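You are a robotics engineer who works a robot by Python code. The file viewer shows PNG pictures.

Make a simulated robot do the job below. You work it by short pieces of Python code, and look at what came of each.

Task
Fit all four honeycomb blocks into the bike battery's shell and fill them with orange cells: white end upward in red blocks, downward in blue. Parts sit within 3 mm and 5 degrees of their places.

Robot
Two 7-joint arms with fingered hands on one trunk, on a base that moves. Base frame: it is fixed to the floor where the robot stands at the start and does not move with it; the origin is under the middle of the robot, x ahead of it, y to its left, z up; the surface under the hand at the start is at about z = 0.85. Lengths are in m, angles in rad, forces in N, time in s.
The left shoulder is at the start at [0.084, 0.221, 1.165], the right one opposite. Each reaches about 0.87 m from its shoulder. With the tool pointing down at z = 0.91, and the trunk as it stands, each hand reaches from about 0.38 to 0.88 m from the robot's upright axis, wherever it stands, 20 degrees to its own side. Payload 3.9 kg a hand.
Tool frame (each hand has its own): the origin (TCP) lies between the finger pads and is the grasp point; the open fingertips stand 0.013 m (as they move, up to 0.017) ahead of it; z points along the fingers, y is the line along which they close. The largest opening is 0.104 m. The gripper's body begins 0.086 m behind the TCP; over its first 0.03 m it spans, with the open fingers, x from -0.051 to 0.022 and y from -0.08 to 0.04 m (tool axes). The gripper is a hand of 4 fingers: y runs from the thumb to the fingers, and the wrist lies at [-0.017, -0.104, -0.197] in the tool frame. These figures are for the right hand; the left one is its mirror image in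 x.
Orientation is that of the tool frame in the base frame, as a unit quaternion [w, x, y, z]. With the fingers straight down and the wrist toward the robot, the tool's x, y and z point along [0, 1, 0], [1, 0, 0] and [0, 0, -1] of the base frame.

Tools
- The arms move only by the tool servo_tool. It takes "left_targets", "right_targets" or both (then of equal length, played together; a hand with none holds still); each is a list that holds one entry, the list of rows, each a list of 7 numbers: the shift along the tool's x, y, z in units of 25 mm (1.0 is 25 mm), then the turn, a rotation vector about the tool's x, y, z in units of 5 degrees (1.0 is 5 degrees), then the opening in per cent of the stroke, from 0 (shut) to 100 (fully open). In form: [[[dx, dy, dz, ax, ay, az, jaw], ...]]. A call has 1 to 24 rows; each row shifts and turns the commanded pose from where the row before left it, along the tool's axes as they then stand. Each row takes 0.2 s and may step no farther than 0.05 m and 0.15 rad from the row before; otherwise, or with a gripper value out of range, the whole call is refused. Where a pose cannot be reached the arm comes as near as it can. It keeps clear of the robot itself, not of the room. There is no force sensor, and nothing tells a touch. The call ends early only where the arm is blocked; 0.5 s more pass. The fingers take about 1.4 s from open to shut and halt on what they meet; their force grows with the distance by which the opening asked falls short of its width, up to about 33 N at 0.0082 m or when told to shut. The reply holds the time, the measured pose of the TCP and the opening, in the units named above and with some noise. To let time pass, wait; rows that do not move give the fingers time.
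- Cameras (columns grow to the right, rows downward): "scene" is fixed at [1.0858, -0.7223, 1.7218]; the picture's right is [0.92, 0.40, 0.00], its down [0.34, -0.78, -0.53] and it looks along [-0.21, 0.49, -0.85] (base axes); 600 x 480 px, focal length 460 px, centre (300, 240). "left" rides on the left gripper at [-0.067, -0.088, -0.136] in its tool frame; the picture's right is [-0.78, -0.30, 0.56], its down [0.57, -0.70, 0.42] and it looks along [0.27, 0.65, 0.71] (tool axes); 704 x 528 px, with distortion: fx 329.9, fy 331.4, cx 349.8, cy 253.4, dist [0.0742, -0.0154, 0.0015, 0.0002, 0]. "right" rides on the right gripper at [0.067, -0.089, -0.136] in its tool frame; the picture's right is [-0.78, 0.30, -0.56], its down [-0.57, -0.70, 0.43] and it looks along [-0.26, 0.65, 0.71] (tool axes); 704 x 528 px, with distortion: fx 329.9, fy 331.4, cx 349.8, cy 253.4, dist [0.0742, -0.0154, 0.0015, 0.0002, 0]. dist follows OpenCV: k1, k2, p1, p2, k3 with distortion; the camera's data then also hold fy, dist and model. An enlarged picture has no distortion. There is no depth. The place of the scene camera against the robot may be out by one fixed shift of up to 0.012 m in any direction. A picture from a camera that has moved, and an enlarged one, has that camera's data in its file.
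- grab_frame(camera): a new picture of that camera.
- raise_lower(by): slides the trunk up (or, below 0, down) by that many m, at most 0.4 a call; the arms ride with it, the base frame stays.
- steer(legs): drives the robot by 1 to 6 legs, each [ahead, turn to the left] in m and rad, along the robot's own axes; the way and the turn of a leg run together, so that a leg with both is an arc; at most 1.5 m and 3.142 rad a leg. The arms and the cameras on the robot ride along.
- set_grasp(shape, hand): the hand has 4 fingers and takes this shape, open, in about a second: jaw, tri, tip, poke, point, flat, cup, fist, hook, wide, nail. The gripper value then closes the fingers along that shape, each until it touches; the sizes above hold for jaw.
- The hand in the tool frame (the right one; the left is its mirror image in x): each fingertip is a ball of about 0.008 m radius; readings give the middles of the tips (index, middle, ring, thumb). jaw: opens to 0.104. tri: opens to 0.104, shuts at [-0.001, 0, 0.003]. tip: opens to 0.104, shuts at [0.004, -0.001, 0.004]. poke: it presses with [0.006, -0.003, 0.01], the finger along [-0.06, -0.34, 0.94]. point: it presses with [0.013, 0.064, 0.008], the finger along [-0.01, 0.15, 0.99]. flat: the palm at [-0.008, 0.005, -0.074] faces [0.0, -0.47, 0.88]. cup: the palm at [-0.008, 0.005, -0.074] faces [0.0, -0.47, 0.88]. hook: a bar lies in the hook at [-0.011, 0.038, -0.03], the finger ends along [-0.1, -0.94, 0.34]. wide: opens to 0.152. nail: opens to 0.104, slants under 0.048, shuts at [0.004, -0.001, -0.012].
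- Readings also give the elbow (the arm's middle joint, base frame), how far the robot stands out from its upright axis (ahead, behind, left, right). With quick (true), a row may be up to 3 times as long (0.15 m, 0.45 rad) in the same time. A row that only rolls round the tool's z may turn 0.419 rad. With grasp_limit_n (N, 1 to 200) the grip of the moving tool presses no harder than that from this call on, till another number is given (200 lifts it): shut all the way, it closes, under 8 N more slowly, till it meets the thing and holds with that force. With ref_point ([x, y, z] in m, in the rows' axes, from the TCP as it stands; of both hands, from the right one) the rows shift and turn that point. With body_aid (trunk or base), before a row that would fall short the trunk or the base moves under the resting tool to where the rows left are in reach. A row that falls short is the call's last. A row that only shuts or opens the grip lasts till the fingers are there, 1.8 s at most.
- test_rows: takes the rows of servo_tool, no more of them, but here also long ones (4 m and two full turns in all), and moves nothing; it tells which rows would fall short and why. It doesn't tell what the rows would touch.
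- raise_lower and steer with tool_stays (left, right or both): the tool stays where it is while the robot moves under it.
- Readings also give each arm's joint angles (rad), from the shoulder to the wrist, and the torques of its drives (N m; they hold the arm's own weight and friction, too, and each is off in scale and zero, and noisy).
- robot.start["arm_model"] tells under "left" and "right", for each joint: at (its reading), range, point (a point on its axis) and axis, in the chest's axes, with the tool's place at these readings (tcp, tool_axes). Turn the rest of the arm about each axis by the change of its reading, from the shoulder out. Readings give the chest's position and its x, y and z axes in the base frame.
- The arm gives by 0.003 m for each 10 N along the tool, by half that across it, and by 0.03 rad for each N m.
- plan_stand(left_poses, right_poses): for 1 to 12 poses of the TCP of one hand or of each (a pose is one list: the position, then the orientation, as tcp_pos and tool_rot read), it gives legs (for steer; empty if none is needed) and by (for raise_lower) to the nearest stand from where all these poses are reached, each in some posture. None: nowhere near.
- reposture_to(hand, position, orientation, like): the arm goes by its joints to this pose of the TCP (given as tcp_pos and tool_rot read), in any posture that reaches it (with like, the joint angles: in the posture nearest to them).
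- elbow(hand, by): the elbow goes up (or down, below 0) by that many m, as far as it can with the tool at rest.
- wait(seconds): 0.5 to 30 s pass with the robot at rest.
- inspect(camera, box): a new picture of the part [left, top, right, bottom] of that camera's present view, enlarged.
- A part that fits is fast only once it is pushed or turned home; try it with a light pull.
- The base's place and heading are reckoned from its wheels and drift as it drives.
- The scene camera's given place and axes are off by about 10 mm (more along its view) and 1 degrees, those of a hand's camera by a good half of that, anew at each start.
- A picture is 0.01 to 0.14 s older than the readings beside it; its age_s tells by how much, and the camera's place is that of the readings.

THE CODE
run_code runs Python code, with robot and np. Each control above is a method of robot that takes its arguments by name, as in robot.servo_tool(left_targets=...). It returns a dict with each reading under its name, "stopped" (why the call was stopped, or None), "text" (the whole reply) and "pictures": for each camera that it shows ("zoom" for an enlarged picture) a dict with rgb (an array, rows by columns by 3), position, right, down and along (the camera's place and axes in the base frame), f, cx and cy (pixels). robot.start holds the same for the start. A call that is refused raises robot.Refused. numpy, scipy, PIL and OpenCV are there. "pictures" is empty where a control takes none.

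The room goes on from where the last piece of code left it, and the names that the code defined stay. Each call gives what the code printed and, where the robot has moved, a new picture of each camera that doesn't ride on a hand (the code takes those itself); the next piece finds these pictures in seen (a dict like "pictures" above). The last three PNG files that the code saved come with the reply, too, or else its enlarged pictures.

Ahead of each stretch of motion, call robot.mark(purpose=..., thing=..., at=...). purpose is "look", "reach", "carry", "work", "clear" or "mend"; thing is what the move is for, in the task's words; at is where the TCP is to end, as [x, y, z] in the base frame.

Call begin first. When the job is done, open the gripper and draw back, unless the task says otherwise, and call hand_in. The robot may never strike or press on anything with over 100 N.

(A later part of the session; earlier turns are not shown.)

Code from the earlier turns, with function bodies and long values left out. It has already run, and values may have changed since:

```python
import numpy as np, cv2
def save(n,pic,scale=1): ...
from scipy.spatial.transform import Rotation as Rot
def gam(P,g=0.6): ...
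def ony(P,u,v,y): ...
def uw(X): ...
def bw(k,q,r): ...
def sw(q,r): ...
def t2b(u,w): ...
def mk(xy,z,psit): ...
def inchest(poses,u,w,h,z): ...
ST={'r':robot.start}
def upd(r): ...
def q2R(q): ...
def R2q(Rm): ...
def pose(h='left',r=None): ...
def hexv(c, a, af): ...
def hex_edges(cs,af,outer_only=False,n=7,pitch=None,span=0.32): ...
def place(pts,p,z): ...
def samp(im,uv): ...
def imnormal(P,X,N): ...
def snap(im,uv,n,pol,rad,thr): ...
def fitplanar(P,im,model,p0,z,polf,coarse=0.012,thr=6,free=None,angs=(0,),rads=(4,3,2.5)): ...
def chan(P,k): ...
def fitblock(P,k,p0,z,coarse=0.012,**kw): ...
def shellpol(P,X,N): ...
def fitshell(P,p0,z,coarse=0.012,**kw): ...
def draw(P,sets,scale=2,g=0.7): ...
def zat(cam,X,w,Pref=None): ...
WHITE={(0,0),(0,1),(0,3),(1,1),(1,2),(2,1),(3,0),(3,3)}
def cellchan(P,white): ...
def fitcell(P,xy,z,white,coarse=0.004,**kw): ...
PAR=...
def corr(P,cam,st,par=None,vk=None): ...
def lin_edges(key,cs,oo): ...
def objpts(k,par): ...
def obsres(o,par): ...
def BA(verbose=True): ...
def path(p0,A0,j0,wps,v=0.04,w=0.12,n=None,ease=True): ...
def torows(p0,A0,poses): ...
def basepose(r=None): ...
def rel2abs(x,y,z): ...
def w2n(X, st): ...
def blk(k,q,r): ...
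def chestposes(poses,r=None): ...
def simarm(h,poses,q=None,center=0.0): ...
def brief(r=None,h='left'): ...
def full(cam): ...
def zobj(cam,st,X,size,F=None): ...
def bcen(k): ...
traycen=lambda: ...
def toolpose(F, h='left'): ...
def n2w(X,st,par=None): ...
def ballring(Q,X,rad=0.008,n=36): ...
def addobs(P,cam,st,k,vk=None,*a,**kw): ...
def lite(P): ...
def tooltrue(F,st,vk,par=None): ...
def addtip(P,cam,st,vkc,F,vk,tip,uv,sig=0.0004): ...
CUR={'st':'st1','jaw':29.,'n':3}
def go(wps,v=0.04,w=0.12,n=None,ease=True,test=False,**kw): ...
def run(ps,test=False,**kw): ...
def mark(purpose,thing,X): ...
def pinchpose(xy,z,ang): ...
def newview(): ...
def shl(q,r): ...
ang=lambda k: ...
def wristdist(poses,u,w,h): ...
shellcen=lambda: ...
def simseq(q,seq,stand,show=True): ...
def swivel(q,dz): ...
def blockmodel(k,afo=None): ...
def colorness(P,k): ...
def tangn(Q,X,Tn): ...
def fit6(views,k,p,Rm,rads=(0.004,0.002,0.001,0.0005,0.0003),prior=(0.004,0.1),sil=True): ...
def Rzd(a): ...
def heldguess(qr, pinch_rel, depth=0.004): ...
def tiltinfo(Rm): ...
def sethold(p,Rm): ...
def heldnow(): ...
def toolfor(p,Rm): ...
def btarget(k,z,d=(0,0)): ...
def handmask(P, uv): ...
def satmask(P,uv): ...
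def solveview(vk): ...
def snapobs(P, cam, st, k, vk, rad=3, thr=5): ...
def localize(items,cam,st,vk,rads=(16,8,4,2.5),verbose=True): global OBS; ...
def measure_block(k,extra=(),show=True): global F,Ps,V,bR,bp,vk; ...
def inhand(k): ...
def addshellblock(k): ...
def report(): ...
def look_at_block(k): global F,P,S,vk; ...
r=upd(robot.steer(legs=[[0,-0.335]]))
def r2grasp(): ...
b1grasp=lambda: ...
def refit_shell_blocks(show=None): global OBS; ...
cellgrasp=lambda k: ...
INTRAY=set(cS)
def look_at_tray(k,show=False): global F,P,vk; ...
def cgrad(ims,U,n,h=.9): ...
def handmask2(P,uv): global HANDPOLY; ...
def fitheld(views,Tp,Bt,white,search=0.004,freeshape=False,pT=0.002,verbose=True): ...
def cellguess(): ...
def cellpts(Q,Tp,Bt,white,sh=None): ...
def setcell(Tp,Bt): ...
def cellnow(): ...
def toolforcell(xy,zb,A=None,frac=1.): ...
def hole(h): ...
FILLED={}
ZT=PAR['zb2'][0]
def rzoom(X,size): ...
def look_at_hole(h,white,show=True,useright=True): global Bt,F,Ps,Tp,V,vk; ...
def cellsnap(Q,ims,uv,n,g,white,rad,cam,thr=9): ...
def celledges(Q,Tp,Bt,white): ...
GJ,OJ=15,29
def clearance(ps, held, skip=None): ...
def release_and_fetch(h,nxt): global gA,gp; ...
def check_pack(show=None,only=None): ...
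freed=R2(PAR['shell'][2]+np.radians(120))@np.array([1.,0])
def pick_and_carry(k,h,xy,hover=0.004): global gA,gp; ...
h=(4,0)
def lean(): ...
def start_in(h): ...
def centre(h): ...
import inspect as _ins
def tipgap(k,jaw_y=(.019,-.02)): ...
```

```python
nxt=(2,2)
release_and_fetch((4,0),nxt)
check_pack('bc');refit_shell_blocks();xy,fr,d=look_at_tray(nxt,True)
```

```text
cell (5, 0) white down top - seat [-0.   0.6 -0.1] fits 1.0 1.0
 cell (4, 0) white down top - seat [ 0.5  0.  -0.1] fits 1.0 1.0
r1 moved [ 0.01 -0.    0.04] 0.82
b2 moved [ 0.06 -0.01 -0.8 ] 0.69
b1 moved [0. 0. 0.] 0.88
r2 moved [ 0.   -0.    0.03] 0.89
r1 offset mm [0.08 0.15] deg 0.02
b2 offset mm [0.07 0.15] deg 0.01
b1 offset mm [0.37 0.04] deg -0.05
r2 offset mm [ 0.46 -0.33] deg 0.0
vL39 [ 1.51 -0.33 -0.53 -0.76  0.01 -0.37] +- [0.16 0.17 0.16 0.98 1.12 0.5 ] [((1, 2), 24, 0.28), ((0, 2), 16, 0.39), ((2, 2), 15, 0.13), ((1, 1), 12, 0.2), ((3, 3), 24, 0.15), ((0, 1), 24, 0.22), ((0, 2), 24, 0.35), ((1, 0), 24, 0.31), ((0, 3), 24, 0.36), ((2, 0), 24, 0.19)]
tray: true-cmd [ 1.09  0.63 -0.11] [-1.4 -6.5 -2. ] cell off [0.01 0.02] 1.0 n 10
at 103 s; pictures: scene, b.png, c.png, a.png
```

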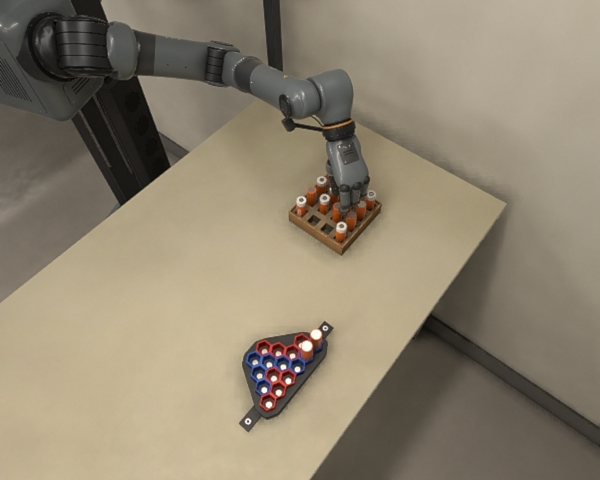

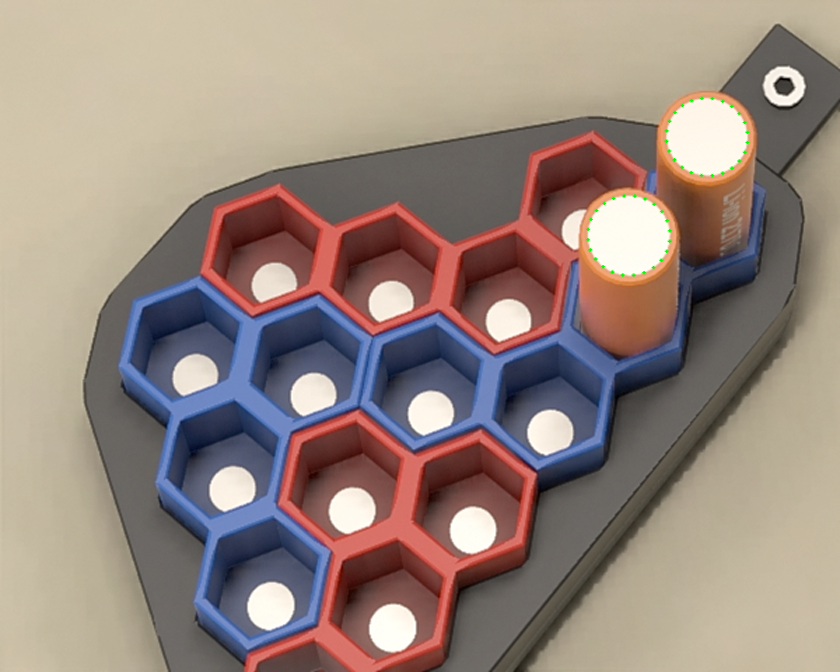

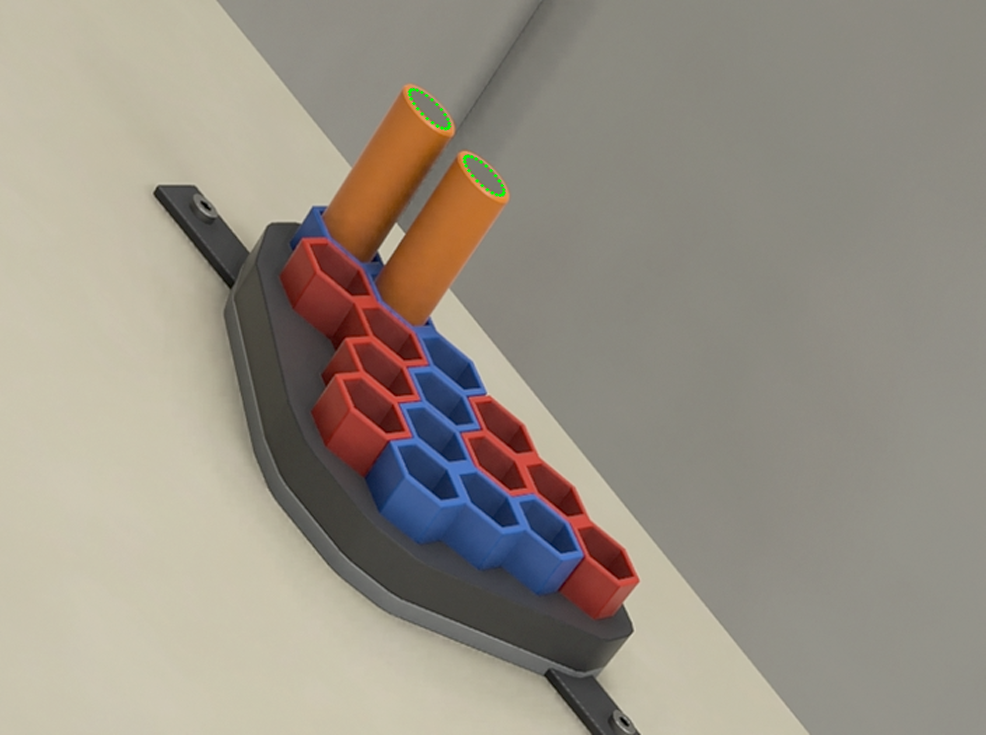

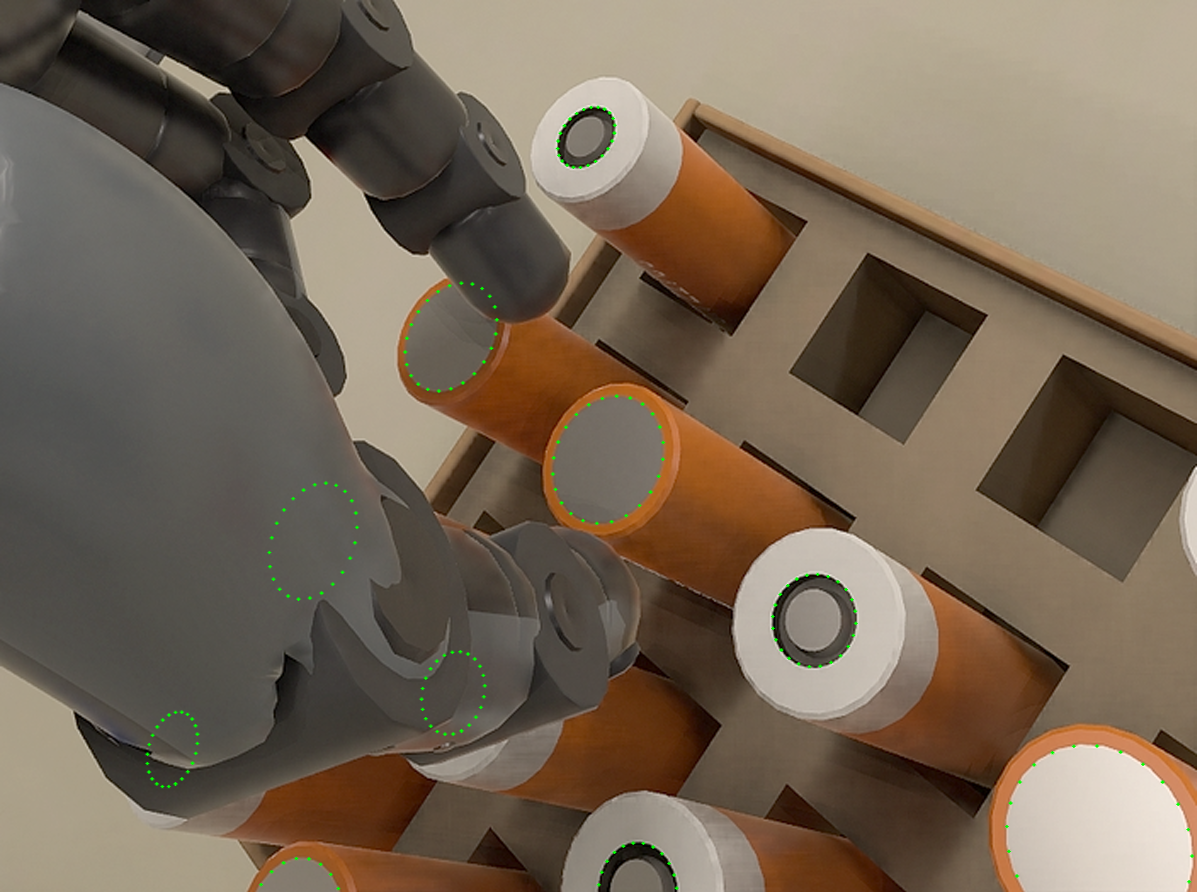

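```python
h=(3,0);pick_and_carry(nxt,h,xy);e=look_at_hole(h,False,True)
```

```text
grip width 0.0168
rows 14 clearance mm 5.4
hole (3, 0) edges 693 rms 0.35 true-cmd [-0.8   1.48 -1.46] [ 6.3  6.5 -1. ]
 cellfit n [[17, 33, 25, 15, 8]] med 0.22 sd [0.2  0.06 0.23 0.11 0.07] 
 hand: foot err [-3.7   2.69  1.65] lean [ 2.44 -0.87] in-hand shift [-0.23  0.42 -0.96] [-2.46  0.77 -0.9 ]
 cellfit n [[17, 33, 25, 15, 8], [22, 40, 25, 15, 12], [3, 19, 14, 7, 1]] med 0.28 sd [0.06 0.03 0.05 0.06 0.05] 
 all : foot err [-3.48  2.69  1.14] lean [ 2.67 -0.92] right edges 528
at 109 s; pictures: scene, a.png, b.png, c.png
```

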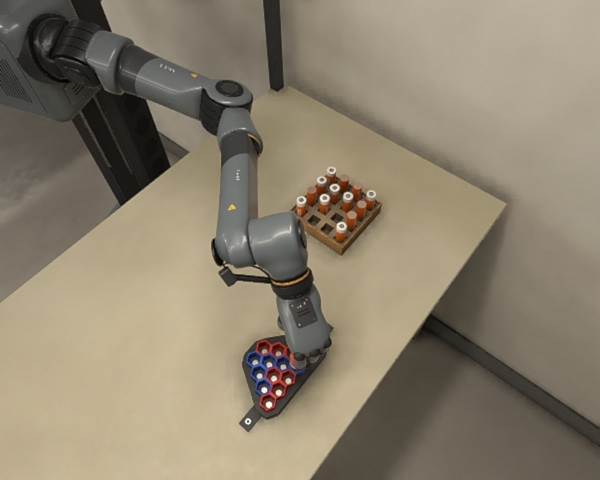

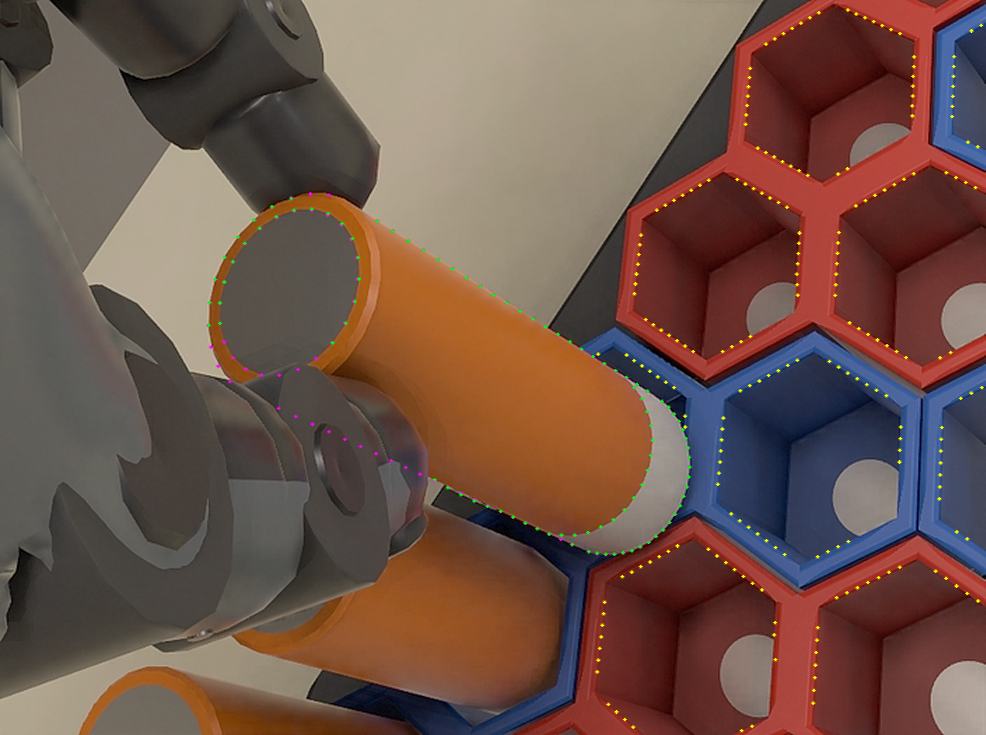

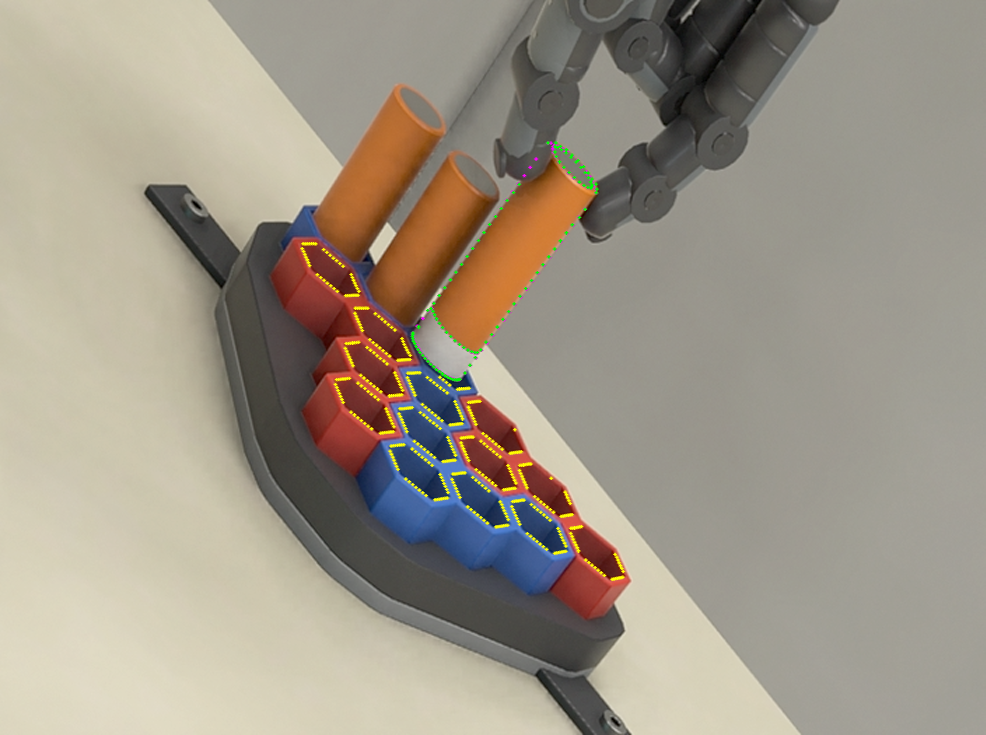

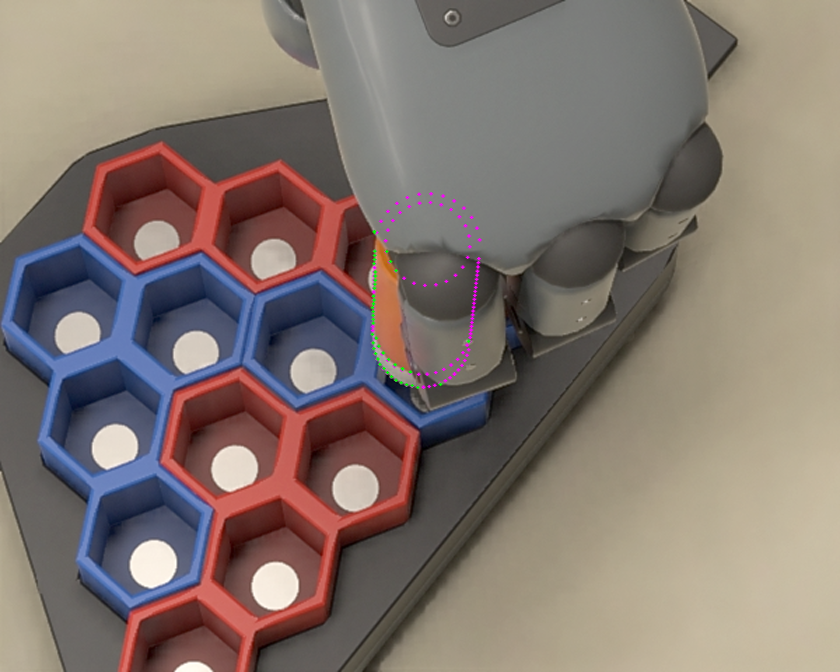

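```python
centre(h);e=look_at_hole(h,False,False)
```

```text
hole (3, 0) edges 709 rms 0.32 true-cmd [ 1.44 -0.86  0.43] [-4.7 -5.4  5.4]
 hand: foot err [ 2.55 -2.05  2.35] lean [-0.97  1.12] in-hand shift [-0.08  0.2  -0.1 ] [ 0.72 -0.84 -0.08]
 all : foot err [ 2.49 -2.02  2.47] lean [-1.    1.13] right edges 538
at 110 s; pictures: scene, 473_zoom.png, 474_zoom.png, 476_zoom.png
```

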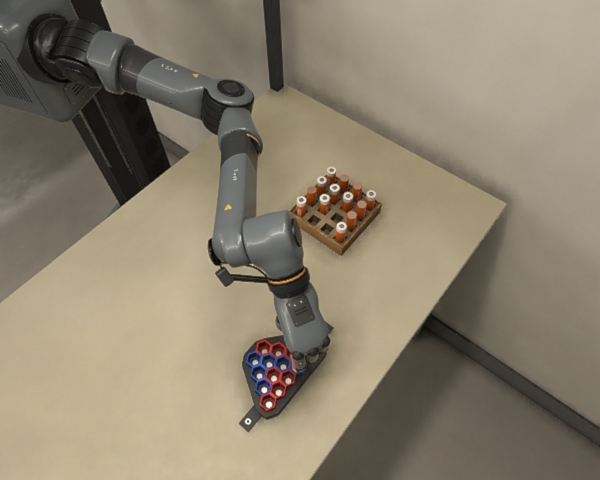

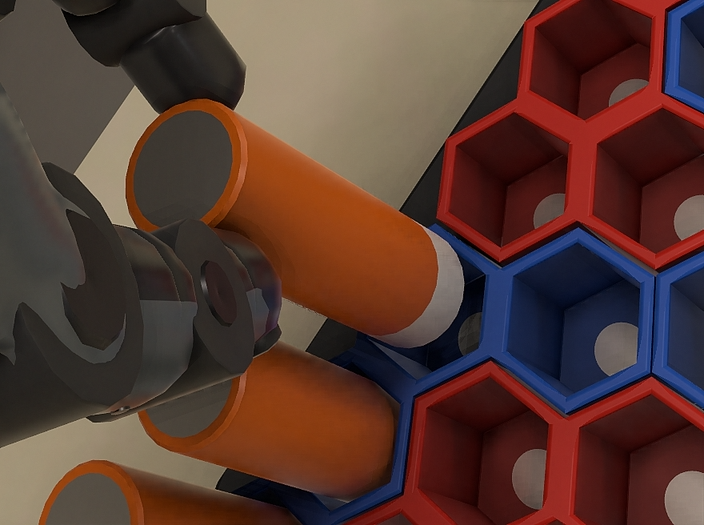

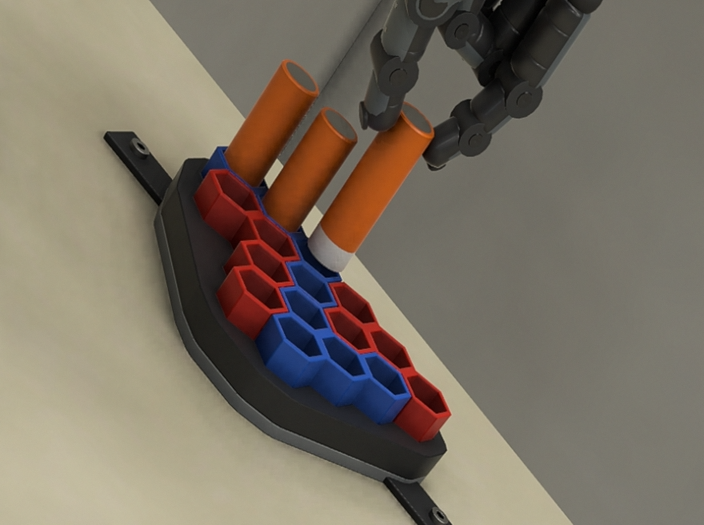

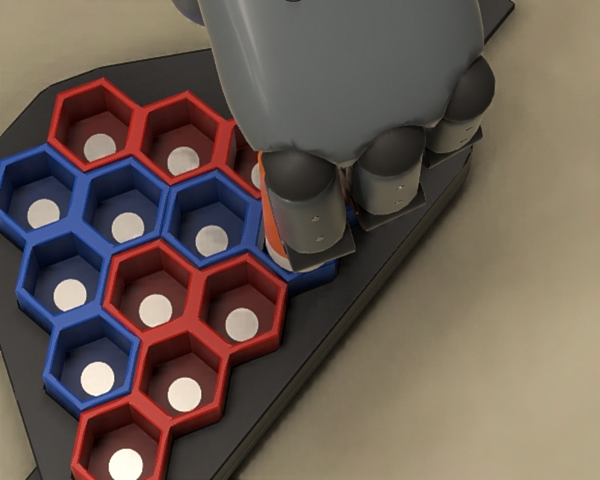

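```python
def measured(r=None):
    r=r or ST['r'];q=r['left_tool_rot'];return np.array(r['left_tcp_pos']),Rot.from_quat([*q[1:],q[0]]).as_matrix()
print(ST['r']['left_tcp_pos'],ST['r']['left_tool_rot'])
CMD=dict(zip('pA',measured()));TLOG=[]
def run(ps,test=False,**kw):
    rows=torows(CUR['p'],CUR['A'],ps)
    if test: print(len(rows),robot.test_rows(left_targets=[rows[:24]])['text'].split('\nleft fingertips')[0]);return ps
    for i in range(0,len(rows),24):
        r=upd(robot.servo_tool(left_targets=[rows[i:i+24]],**kw))
        if r['stopped']: print(r['text']);break
    for w in rows:
        CMD['p']=CMD['p']+CMD['A']@np.array(w[:3])*.025;CMD['A']=CMD['A']@Rot.from_rotvec(np.array(w[3:6])*np.radians(5)).as_matrix()
    mp,mA=measured(r);Rz=Rot.from_rotvec([0,0,PAR['st3'][2]]).as_matrix()
    ep=Rz@(mp-CMD['p']);er=Rz@Rot.from_matrix(mA@CMD['A'].T).as_rotvec()
    TLOG.append(dict(t=r['t'],ep=ep,er=er,q=np.array(r['left_joint angles']),n=len(rows),p=ps[-1][0]))
    print('  track',len(rows),'rows',np.round(ep*1e3,2),np.round(er*1e3,1),'chest z',r['chest position'][2])
    CUR['p'],CUR['A'],CUR['jaw']=ps[-1];return r
def centre(h,g=0.8,gl=0.6,zs=(0.0028,0.002)):
    A=toolforcell(hole(h),ZT,frac=gl if lean()>0.7 else 0.)[1]
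    B=cellnow()[1];xy=B[:2]+(hole(h)-B[:2])*g
    run([(*toolforcell(xy,ZT+z,A,0),GJ) for z in zs])
centre(h,0.85,0.5,(0.0022,0.002));e=look_at_hole(h,False,False)
```

```text
[0.9997, -0.471, 0.9562] [0.018, 0.908, 0.418, 0.016]
  track 2 rows [-1.36  0.53 -1.54] [ 3.  -3.1  0.3] chest z 1.1571
hole (3, 0) edges 711 rms 0.33 true-cmd [-0.33 -0.5  -0.63] [ 4.6 -1.   0.2]
 hand: foot err [-0.7   0.56  1.39] lean [-0.18 -0.53] in-hand shift [-0.35  0.03  0.04] [-0.81  1.05  0.04]
 all : foot err [-0.56  0.57  1.06] lean [-0.01 -0.57] right edges 538
at 110 s; pictures: scene, 481_zoom.png, 482_zoom.png, 484_zoom.png
```

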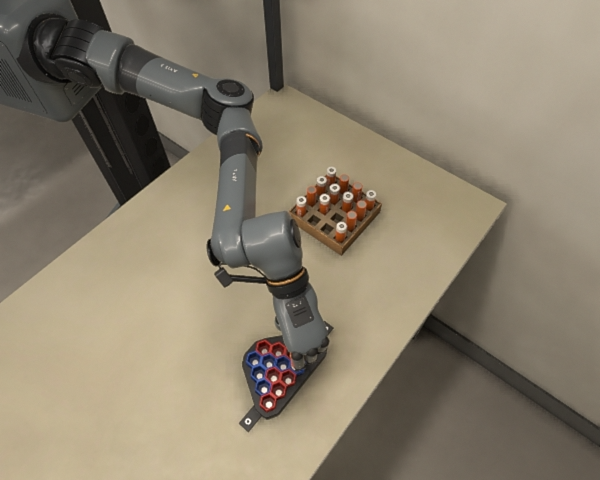

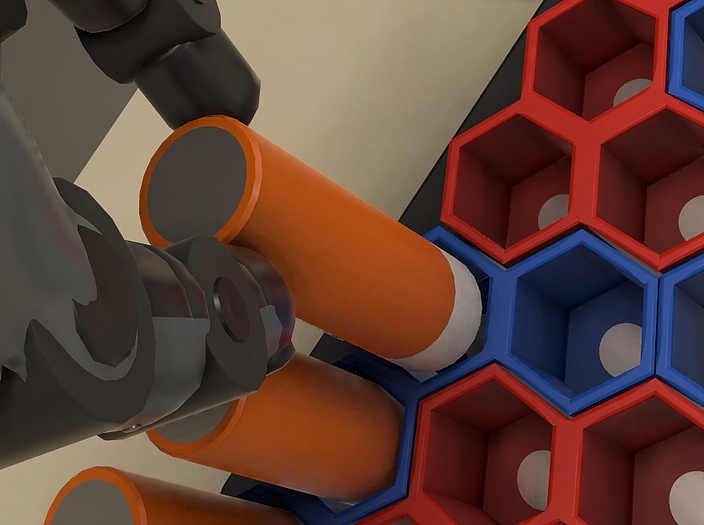

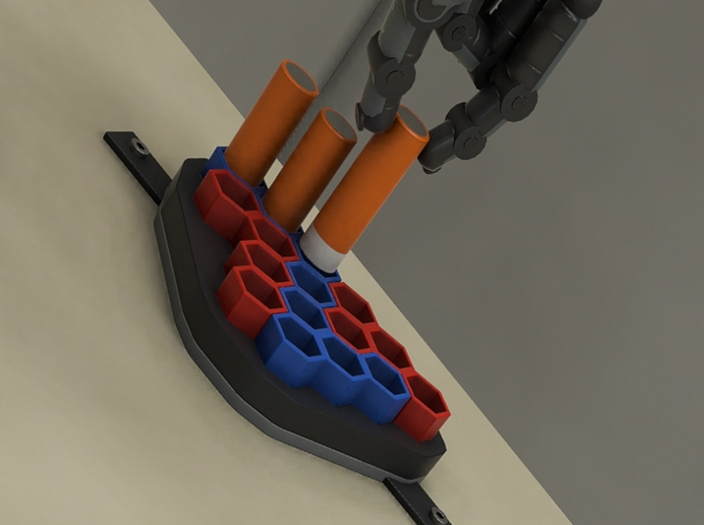

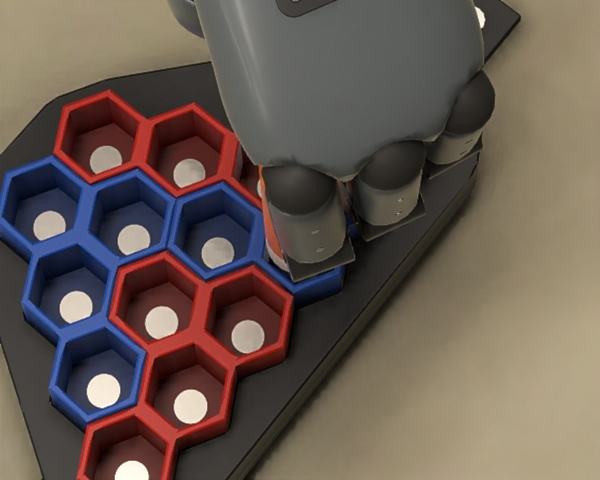

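```python
e=look_at_hole(h,False,False)
```

```text
hole (3, 0) edges 714 rms 0.33 true-cmd [-0.    0.01  0.  ] [-0.2  0.  -0.1]
 hand: foot err [-0.7   0.56  1.35] lean [-0.16 -0.51] in-hand shift [-0.32  0.06  0.29] [-0.14  0.    0.29]
 all : foot err [-0.57  0.57  1.06] lean [-0.   -0.55] right edges 537
at 110 s; pictures: 488_zoom.png, 489_zoom.png, 491_zoom.png
```

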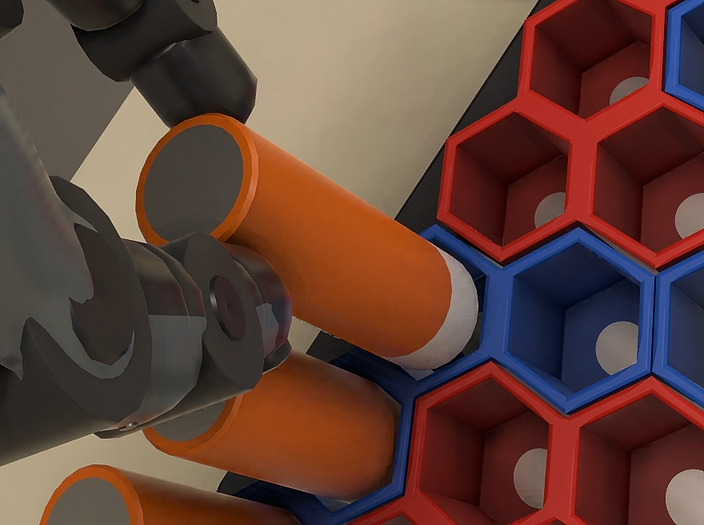

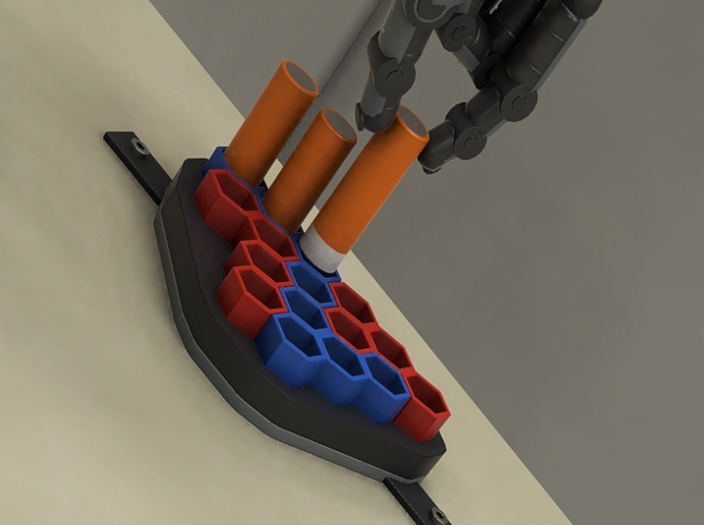

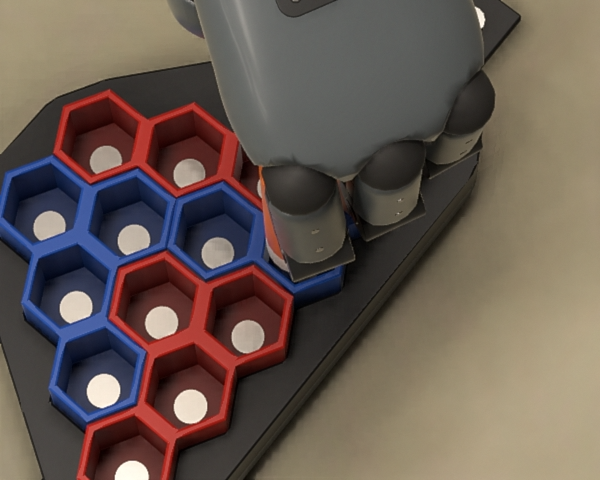

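```python
def start_in(h,g=0.65,gl=0.5,zs=None):
    A=toolforcell(hole(h),ZT,frac=gl if lean()>1.0 else 0.)[1]
    B=cellnow()[1];xy=B[:2]+(hole(h)-B[:2])*g;z0=B[2]-ZT
    zs=zs or [z for z in (0.0015,) if z<z0]+[min(z0,0.0002),-0.0018,-0.0035]
    run([(*toolforcell(xy,ZT+z,A,0),GJ) for z in zs])
start_in(h);e=look_at_hole(h,False,False)
```

```text
track 3 rows [-1.75 -0.95  1.42] [ 3.  -3.1  0.3] chest z 1.1571
hole (3, 0) edges 688 rms 0.32 true-cmd [-0.31 -0.78  0.78] [ 0.3 -0.7  0.2]
 hand: foot err [-0.08 -0.54 -2.77] lean [-0.66 -0.28] in-hand shift [-0.38  0.36 -0.05] [ 0.38  0.01 -0.05]
 all : foot err [-0.02 -0.53 -2.93] lean [-0.59 -0.31] right edges 519
at 112 s; pictures: scene, 495_zoom.png, 496_zoom.png, 498_zoom.png
```

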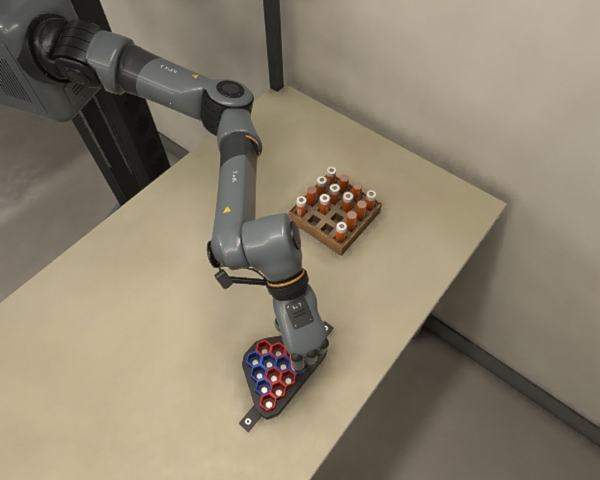

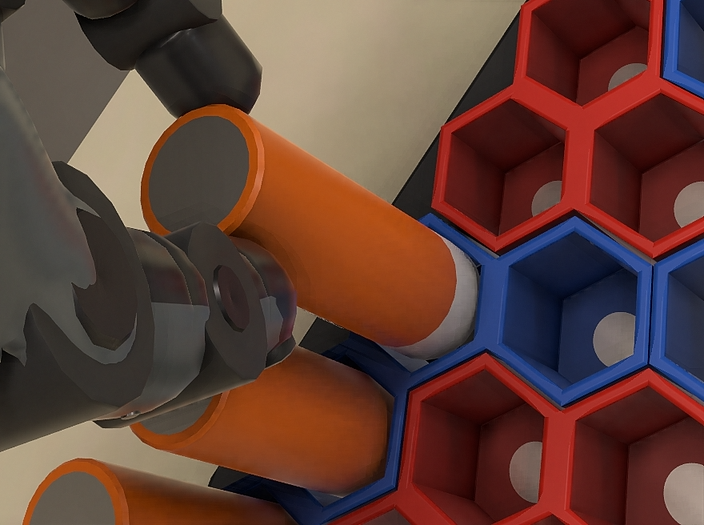

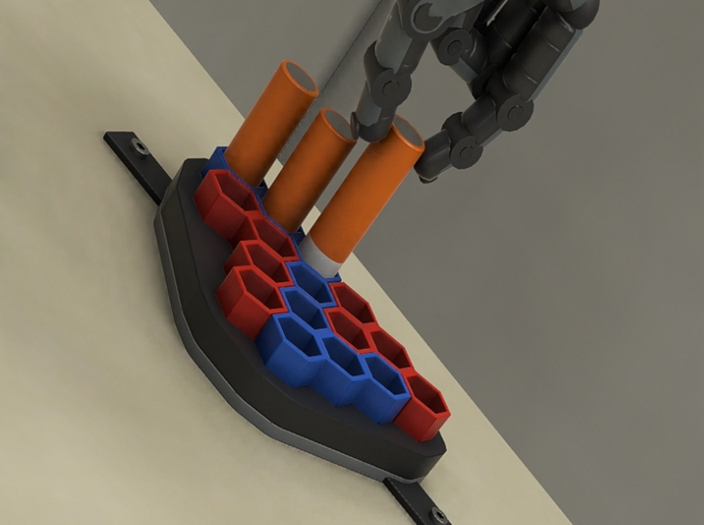

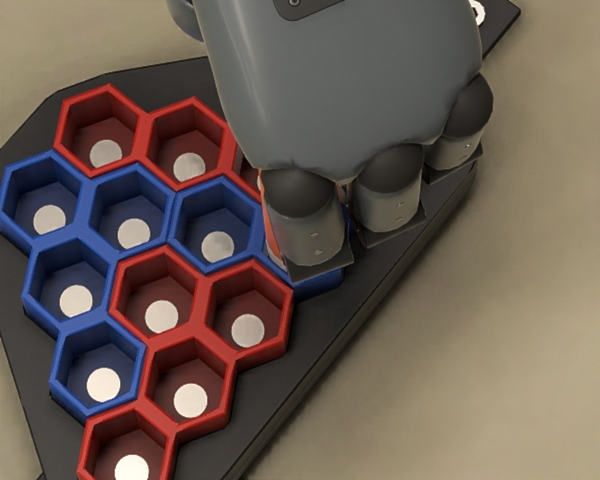

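```python
def push_home(h):
    run([(*toolforcell(hole(h),ZT+z,frac=.5),GJ) for z in (-0.010,-0.019,-0.0235,-0.0245)])
push_home(h)
nxt=(3,3);release_and_fetch(h,nxt)
check_pack('bc');refit_shell_blocks();xy,fr,d=look_at_tray(nxt,True)
```

```text
track 4 rows [-2.74 -0.62  0.42] [ 4.3 -0.2 -2.4] chest z 1.1572
  track 1 rows [-1.64 -0.94 -0.68] [ 4.3 -0.2 -2.4] chest z 1.1571
  track 10 rows [-0.23 -0.1   0.92] [-0.7  2.4 -2.1] chest z 1.1588
 cell (5, 0) white down top - seat [-0.1  0.6 -0. ] fits 1.0 1.0
 cell (4, 0) white down top - seat [ 0.4  0.  -0. ] fits 1.0 1.0
 cell (3, 0) white down top - seat [-0.4  0.  -0.1] fits 1.0 1.0
r1 moved [ 0.01 -0.    0.06] 0.78
b2 moved [0.06 0.04 0.8 ] 0.58
b1 moved [ 0.    0.   -0.04] 0.88
r2 moved [-0.   0.   0.2] 0.89
r1 offset mm [0.09 0.14] deg 0.02
b2 offset mm [0.13 0.19] deg 0.06
b1 offset mm [0.37 0.04] deg -0.06
r2 offset mm [ 0.46 -0.32] deg 0.02
vL45 [ 1.13  0.03 -0.92 -0.13 -0.35  0.01] +- [0.2  0.18 0.18 1.1  1.3  0.5 ] [((3, 3), 14, 0.15), ((1, 2), 24, 0.21), ((2, 1), 24, 0.17), ((3, 1), 24, 0.17), ((0, 3), 24, 0.54), ((3, 0), 24, 0.14)]
tray: true-cmd [ 2.18 -0.42 -1.85] [-7.7  4.4 -0.5] cell off [0.01 0.03] 1.0 n 6
at 117 s; pictures: scene, b.png, c.png, a.png
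```

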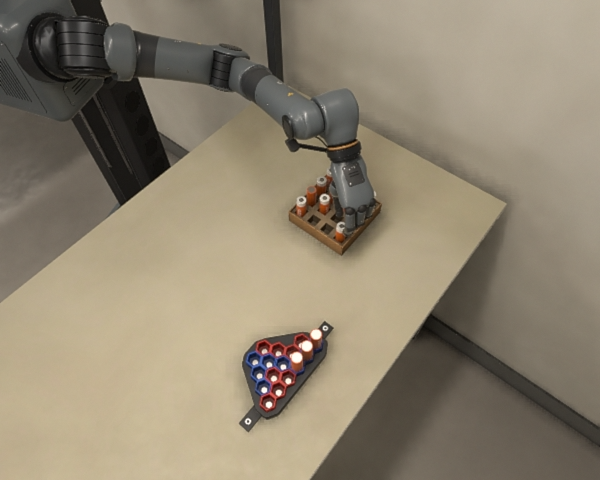

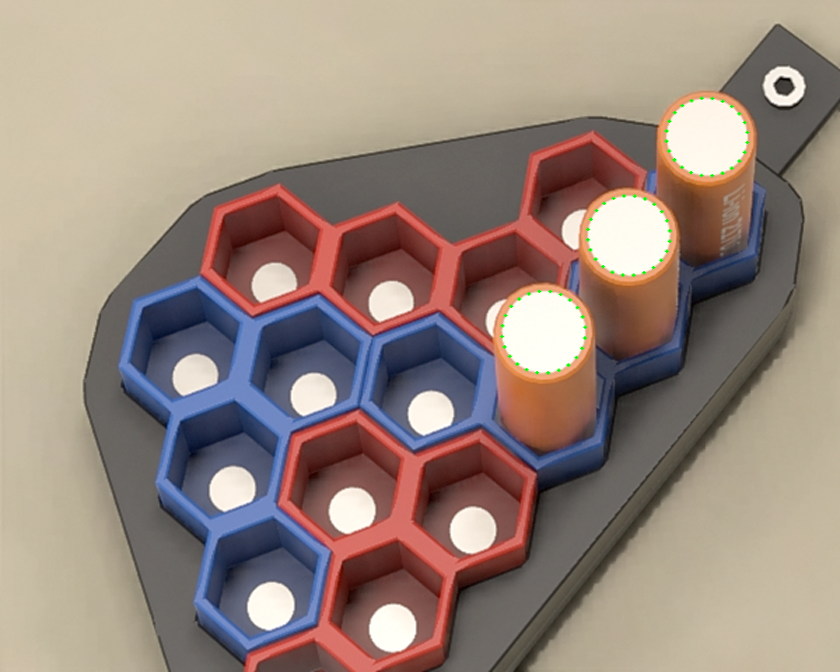

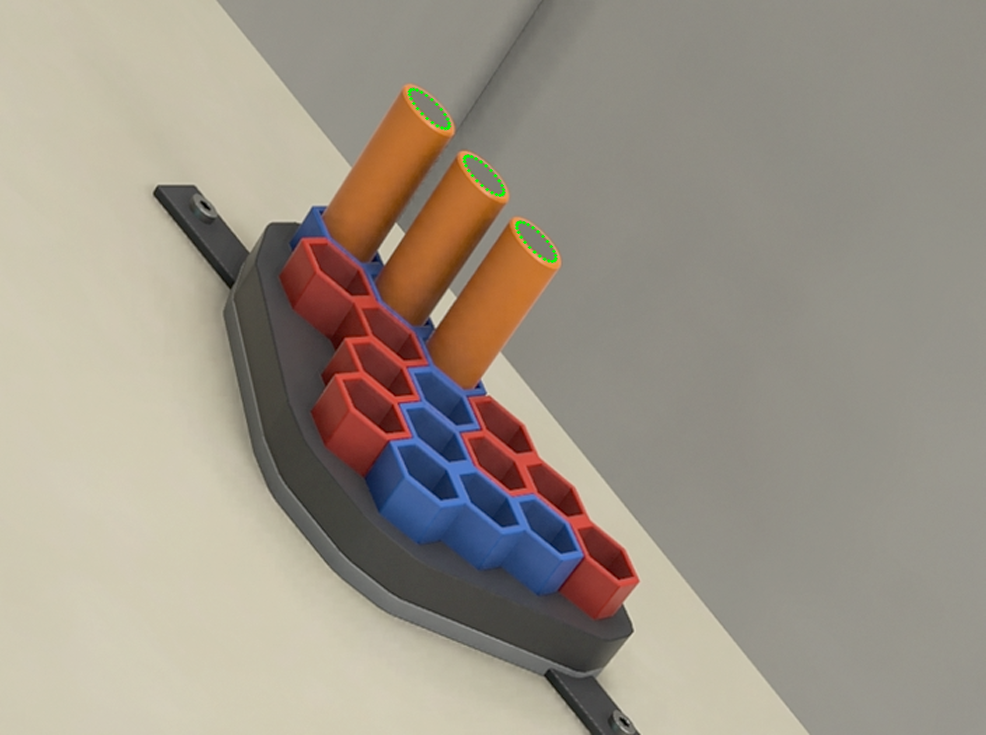

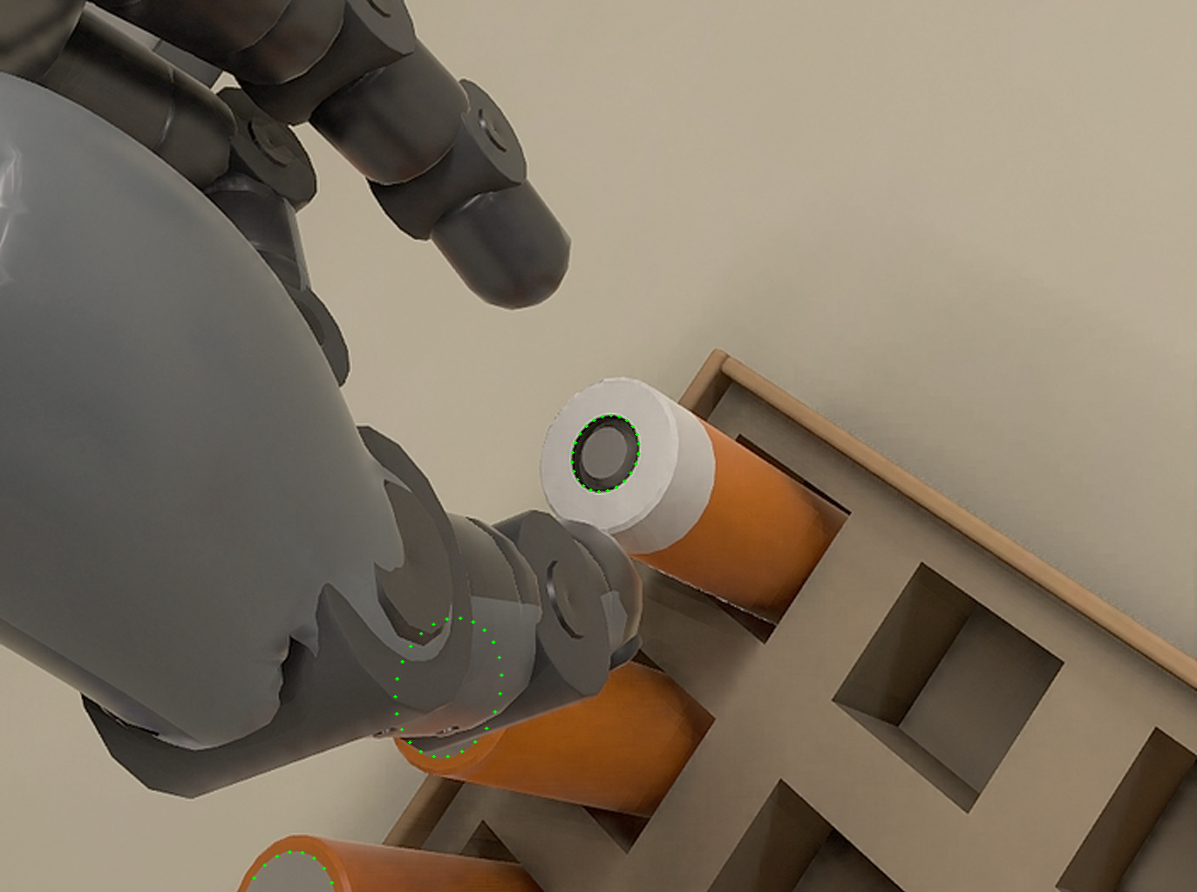

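```python
h=(2,0);pick_and_carry(nxt,h,xy,hover=0.007);e=look_at_hole(h,True,True)
```

```text
track 3 rows [-0.17 -0.05 -0.33] [ 5.5 -0.2 -2.6] chest z 1.1588
  track 1 rows [-0.17 -0.25 -0.33] [ 5.5 -0.2 -2.6] chest z 1.1588
grip width 0.0184
rows 14 clearance mm 6.3
  track 14 rows [ 0.08 -0.33 -1.17] [ 7.4  0.6 -2.6] chest z 1.1605
hole (2, 0) edges 662 rms 0.38 true-cmd [-1.45  0.85 -2.11] [9.6 1.4 0.1]
 cellfit n [[24, 33, 19, 10, 8]] med 0.29 sd [0.27 0.05 0.29 0.15 0.05] 
 hand: foot err [-1.54  0.32  4.18] lean [ 1.83 -0.6 ] in-hand shift [ 1.84 -0.97 -0.73] [-0.   -1.18 -0.7 ]
 cellfit n [[24, 33, 19, 10, 8], [24, 41, 24, 13, 9], [0, 19, 12, 0, 0]] med 0.38 sd [0.06 0.03 0.05 0.06 0.05] 
 all : foot err [-1.71  0.36  4.54] lean [ 1.68 -0.59] right edges 503
at 122 s; pictures: scene, a.png, b.png, c.png
```

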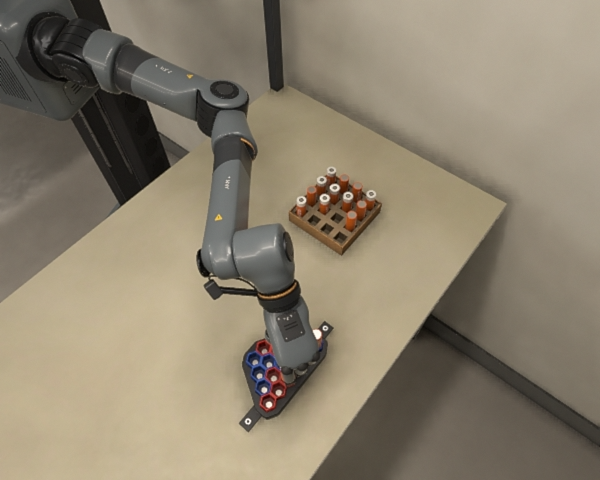

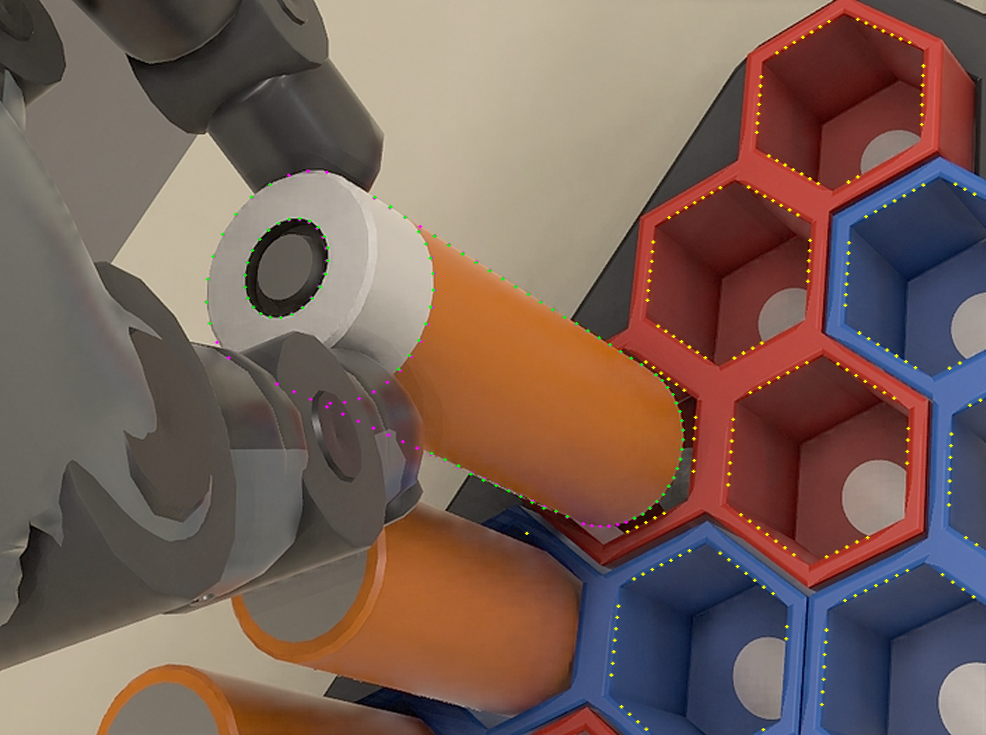

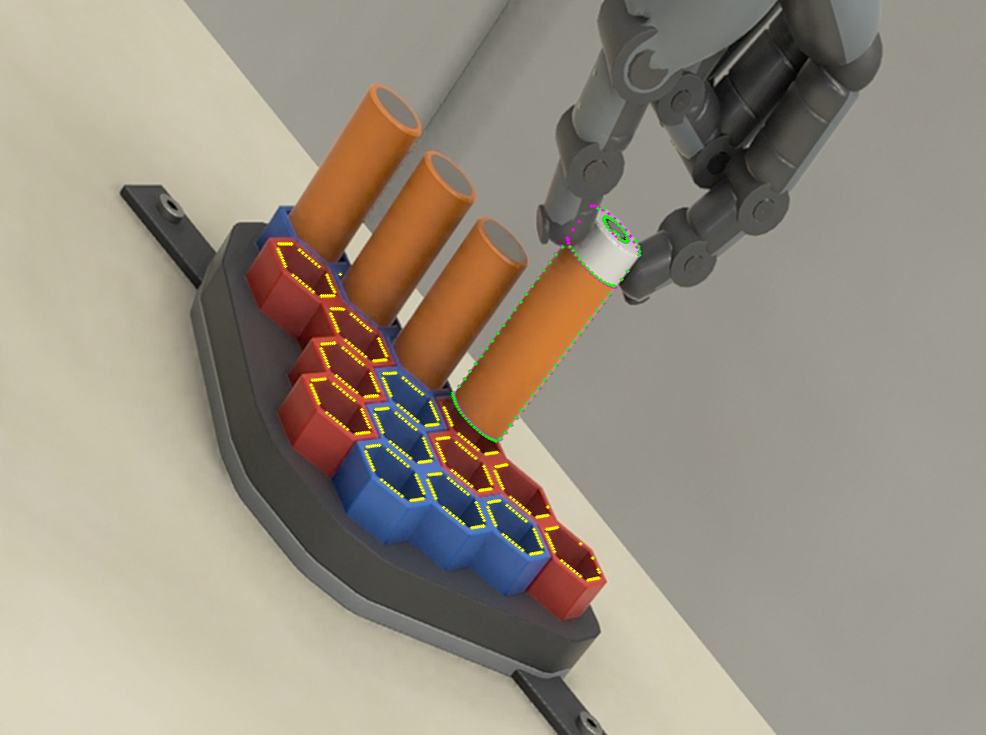

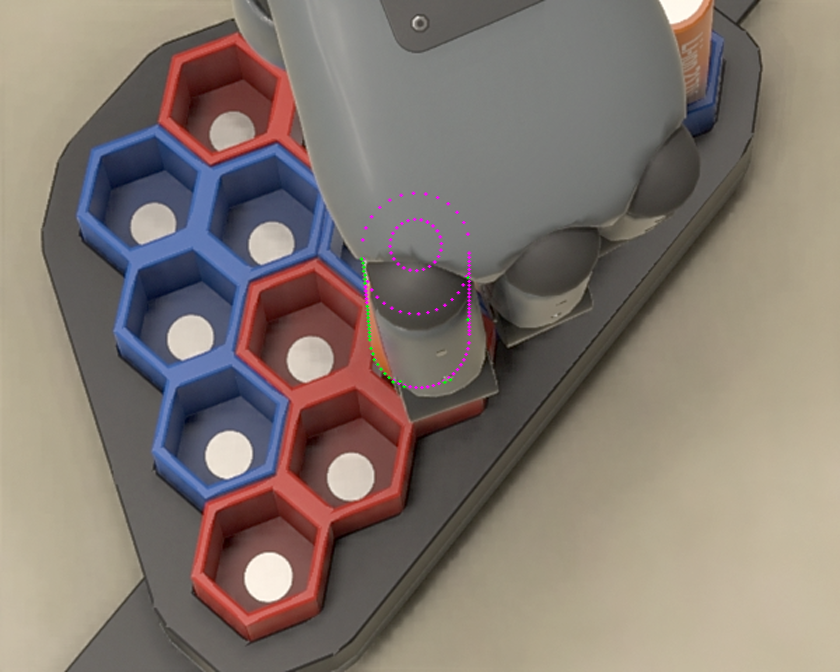

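```python
centre(h,0.6,0.5,(0.003,0.0018));e=look_at_hole(h,True,False)
if np.linalg.norm(e[:2])<0.0013:
    start_in(h);e=look_at_hole(h,True,True)
```

```text
track 2 rows [-1.87 -1.29 -1.78] [ 2.1  4.2 -0.9] chest z 1.1607
hole (2, 0) edges 646 rms 0.39 true-cmd [-0.92 -0.36  0.41] [-4.7  0.1 -0.8]
 hand: foot err [-1.68 -1.4   1.57] lean [0.92 0.6 ] in-hand shift [ 0.02 -0.11 -0.66] [-0.07 -0.87 -0.66]
 all : foot err [-1.9  -1.35  2.06] lean [0.74 0.63] right edges 500
at 123 s; pictures: scene, 525_zoom.png, 526_zoom.png, 528_zoom.png
```

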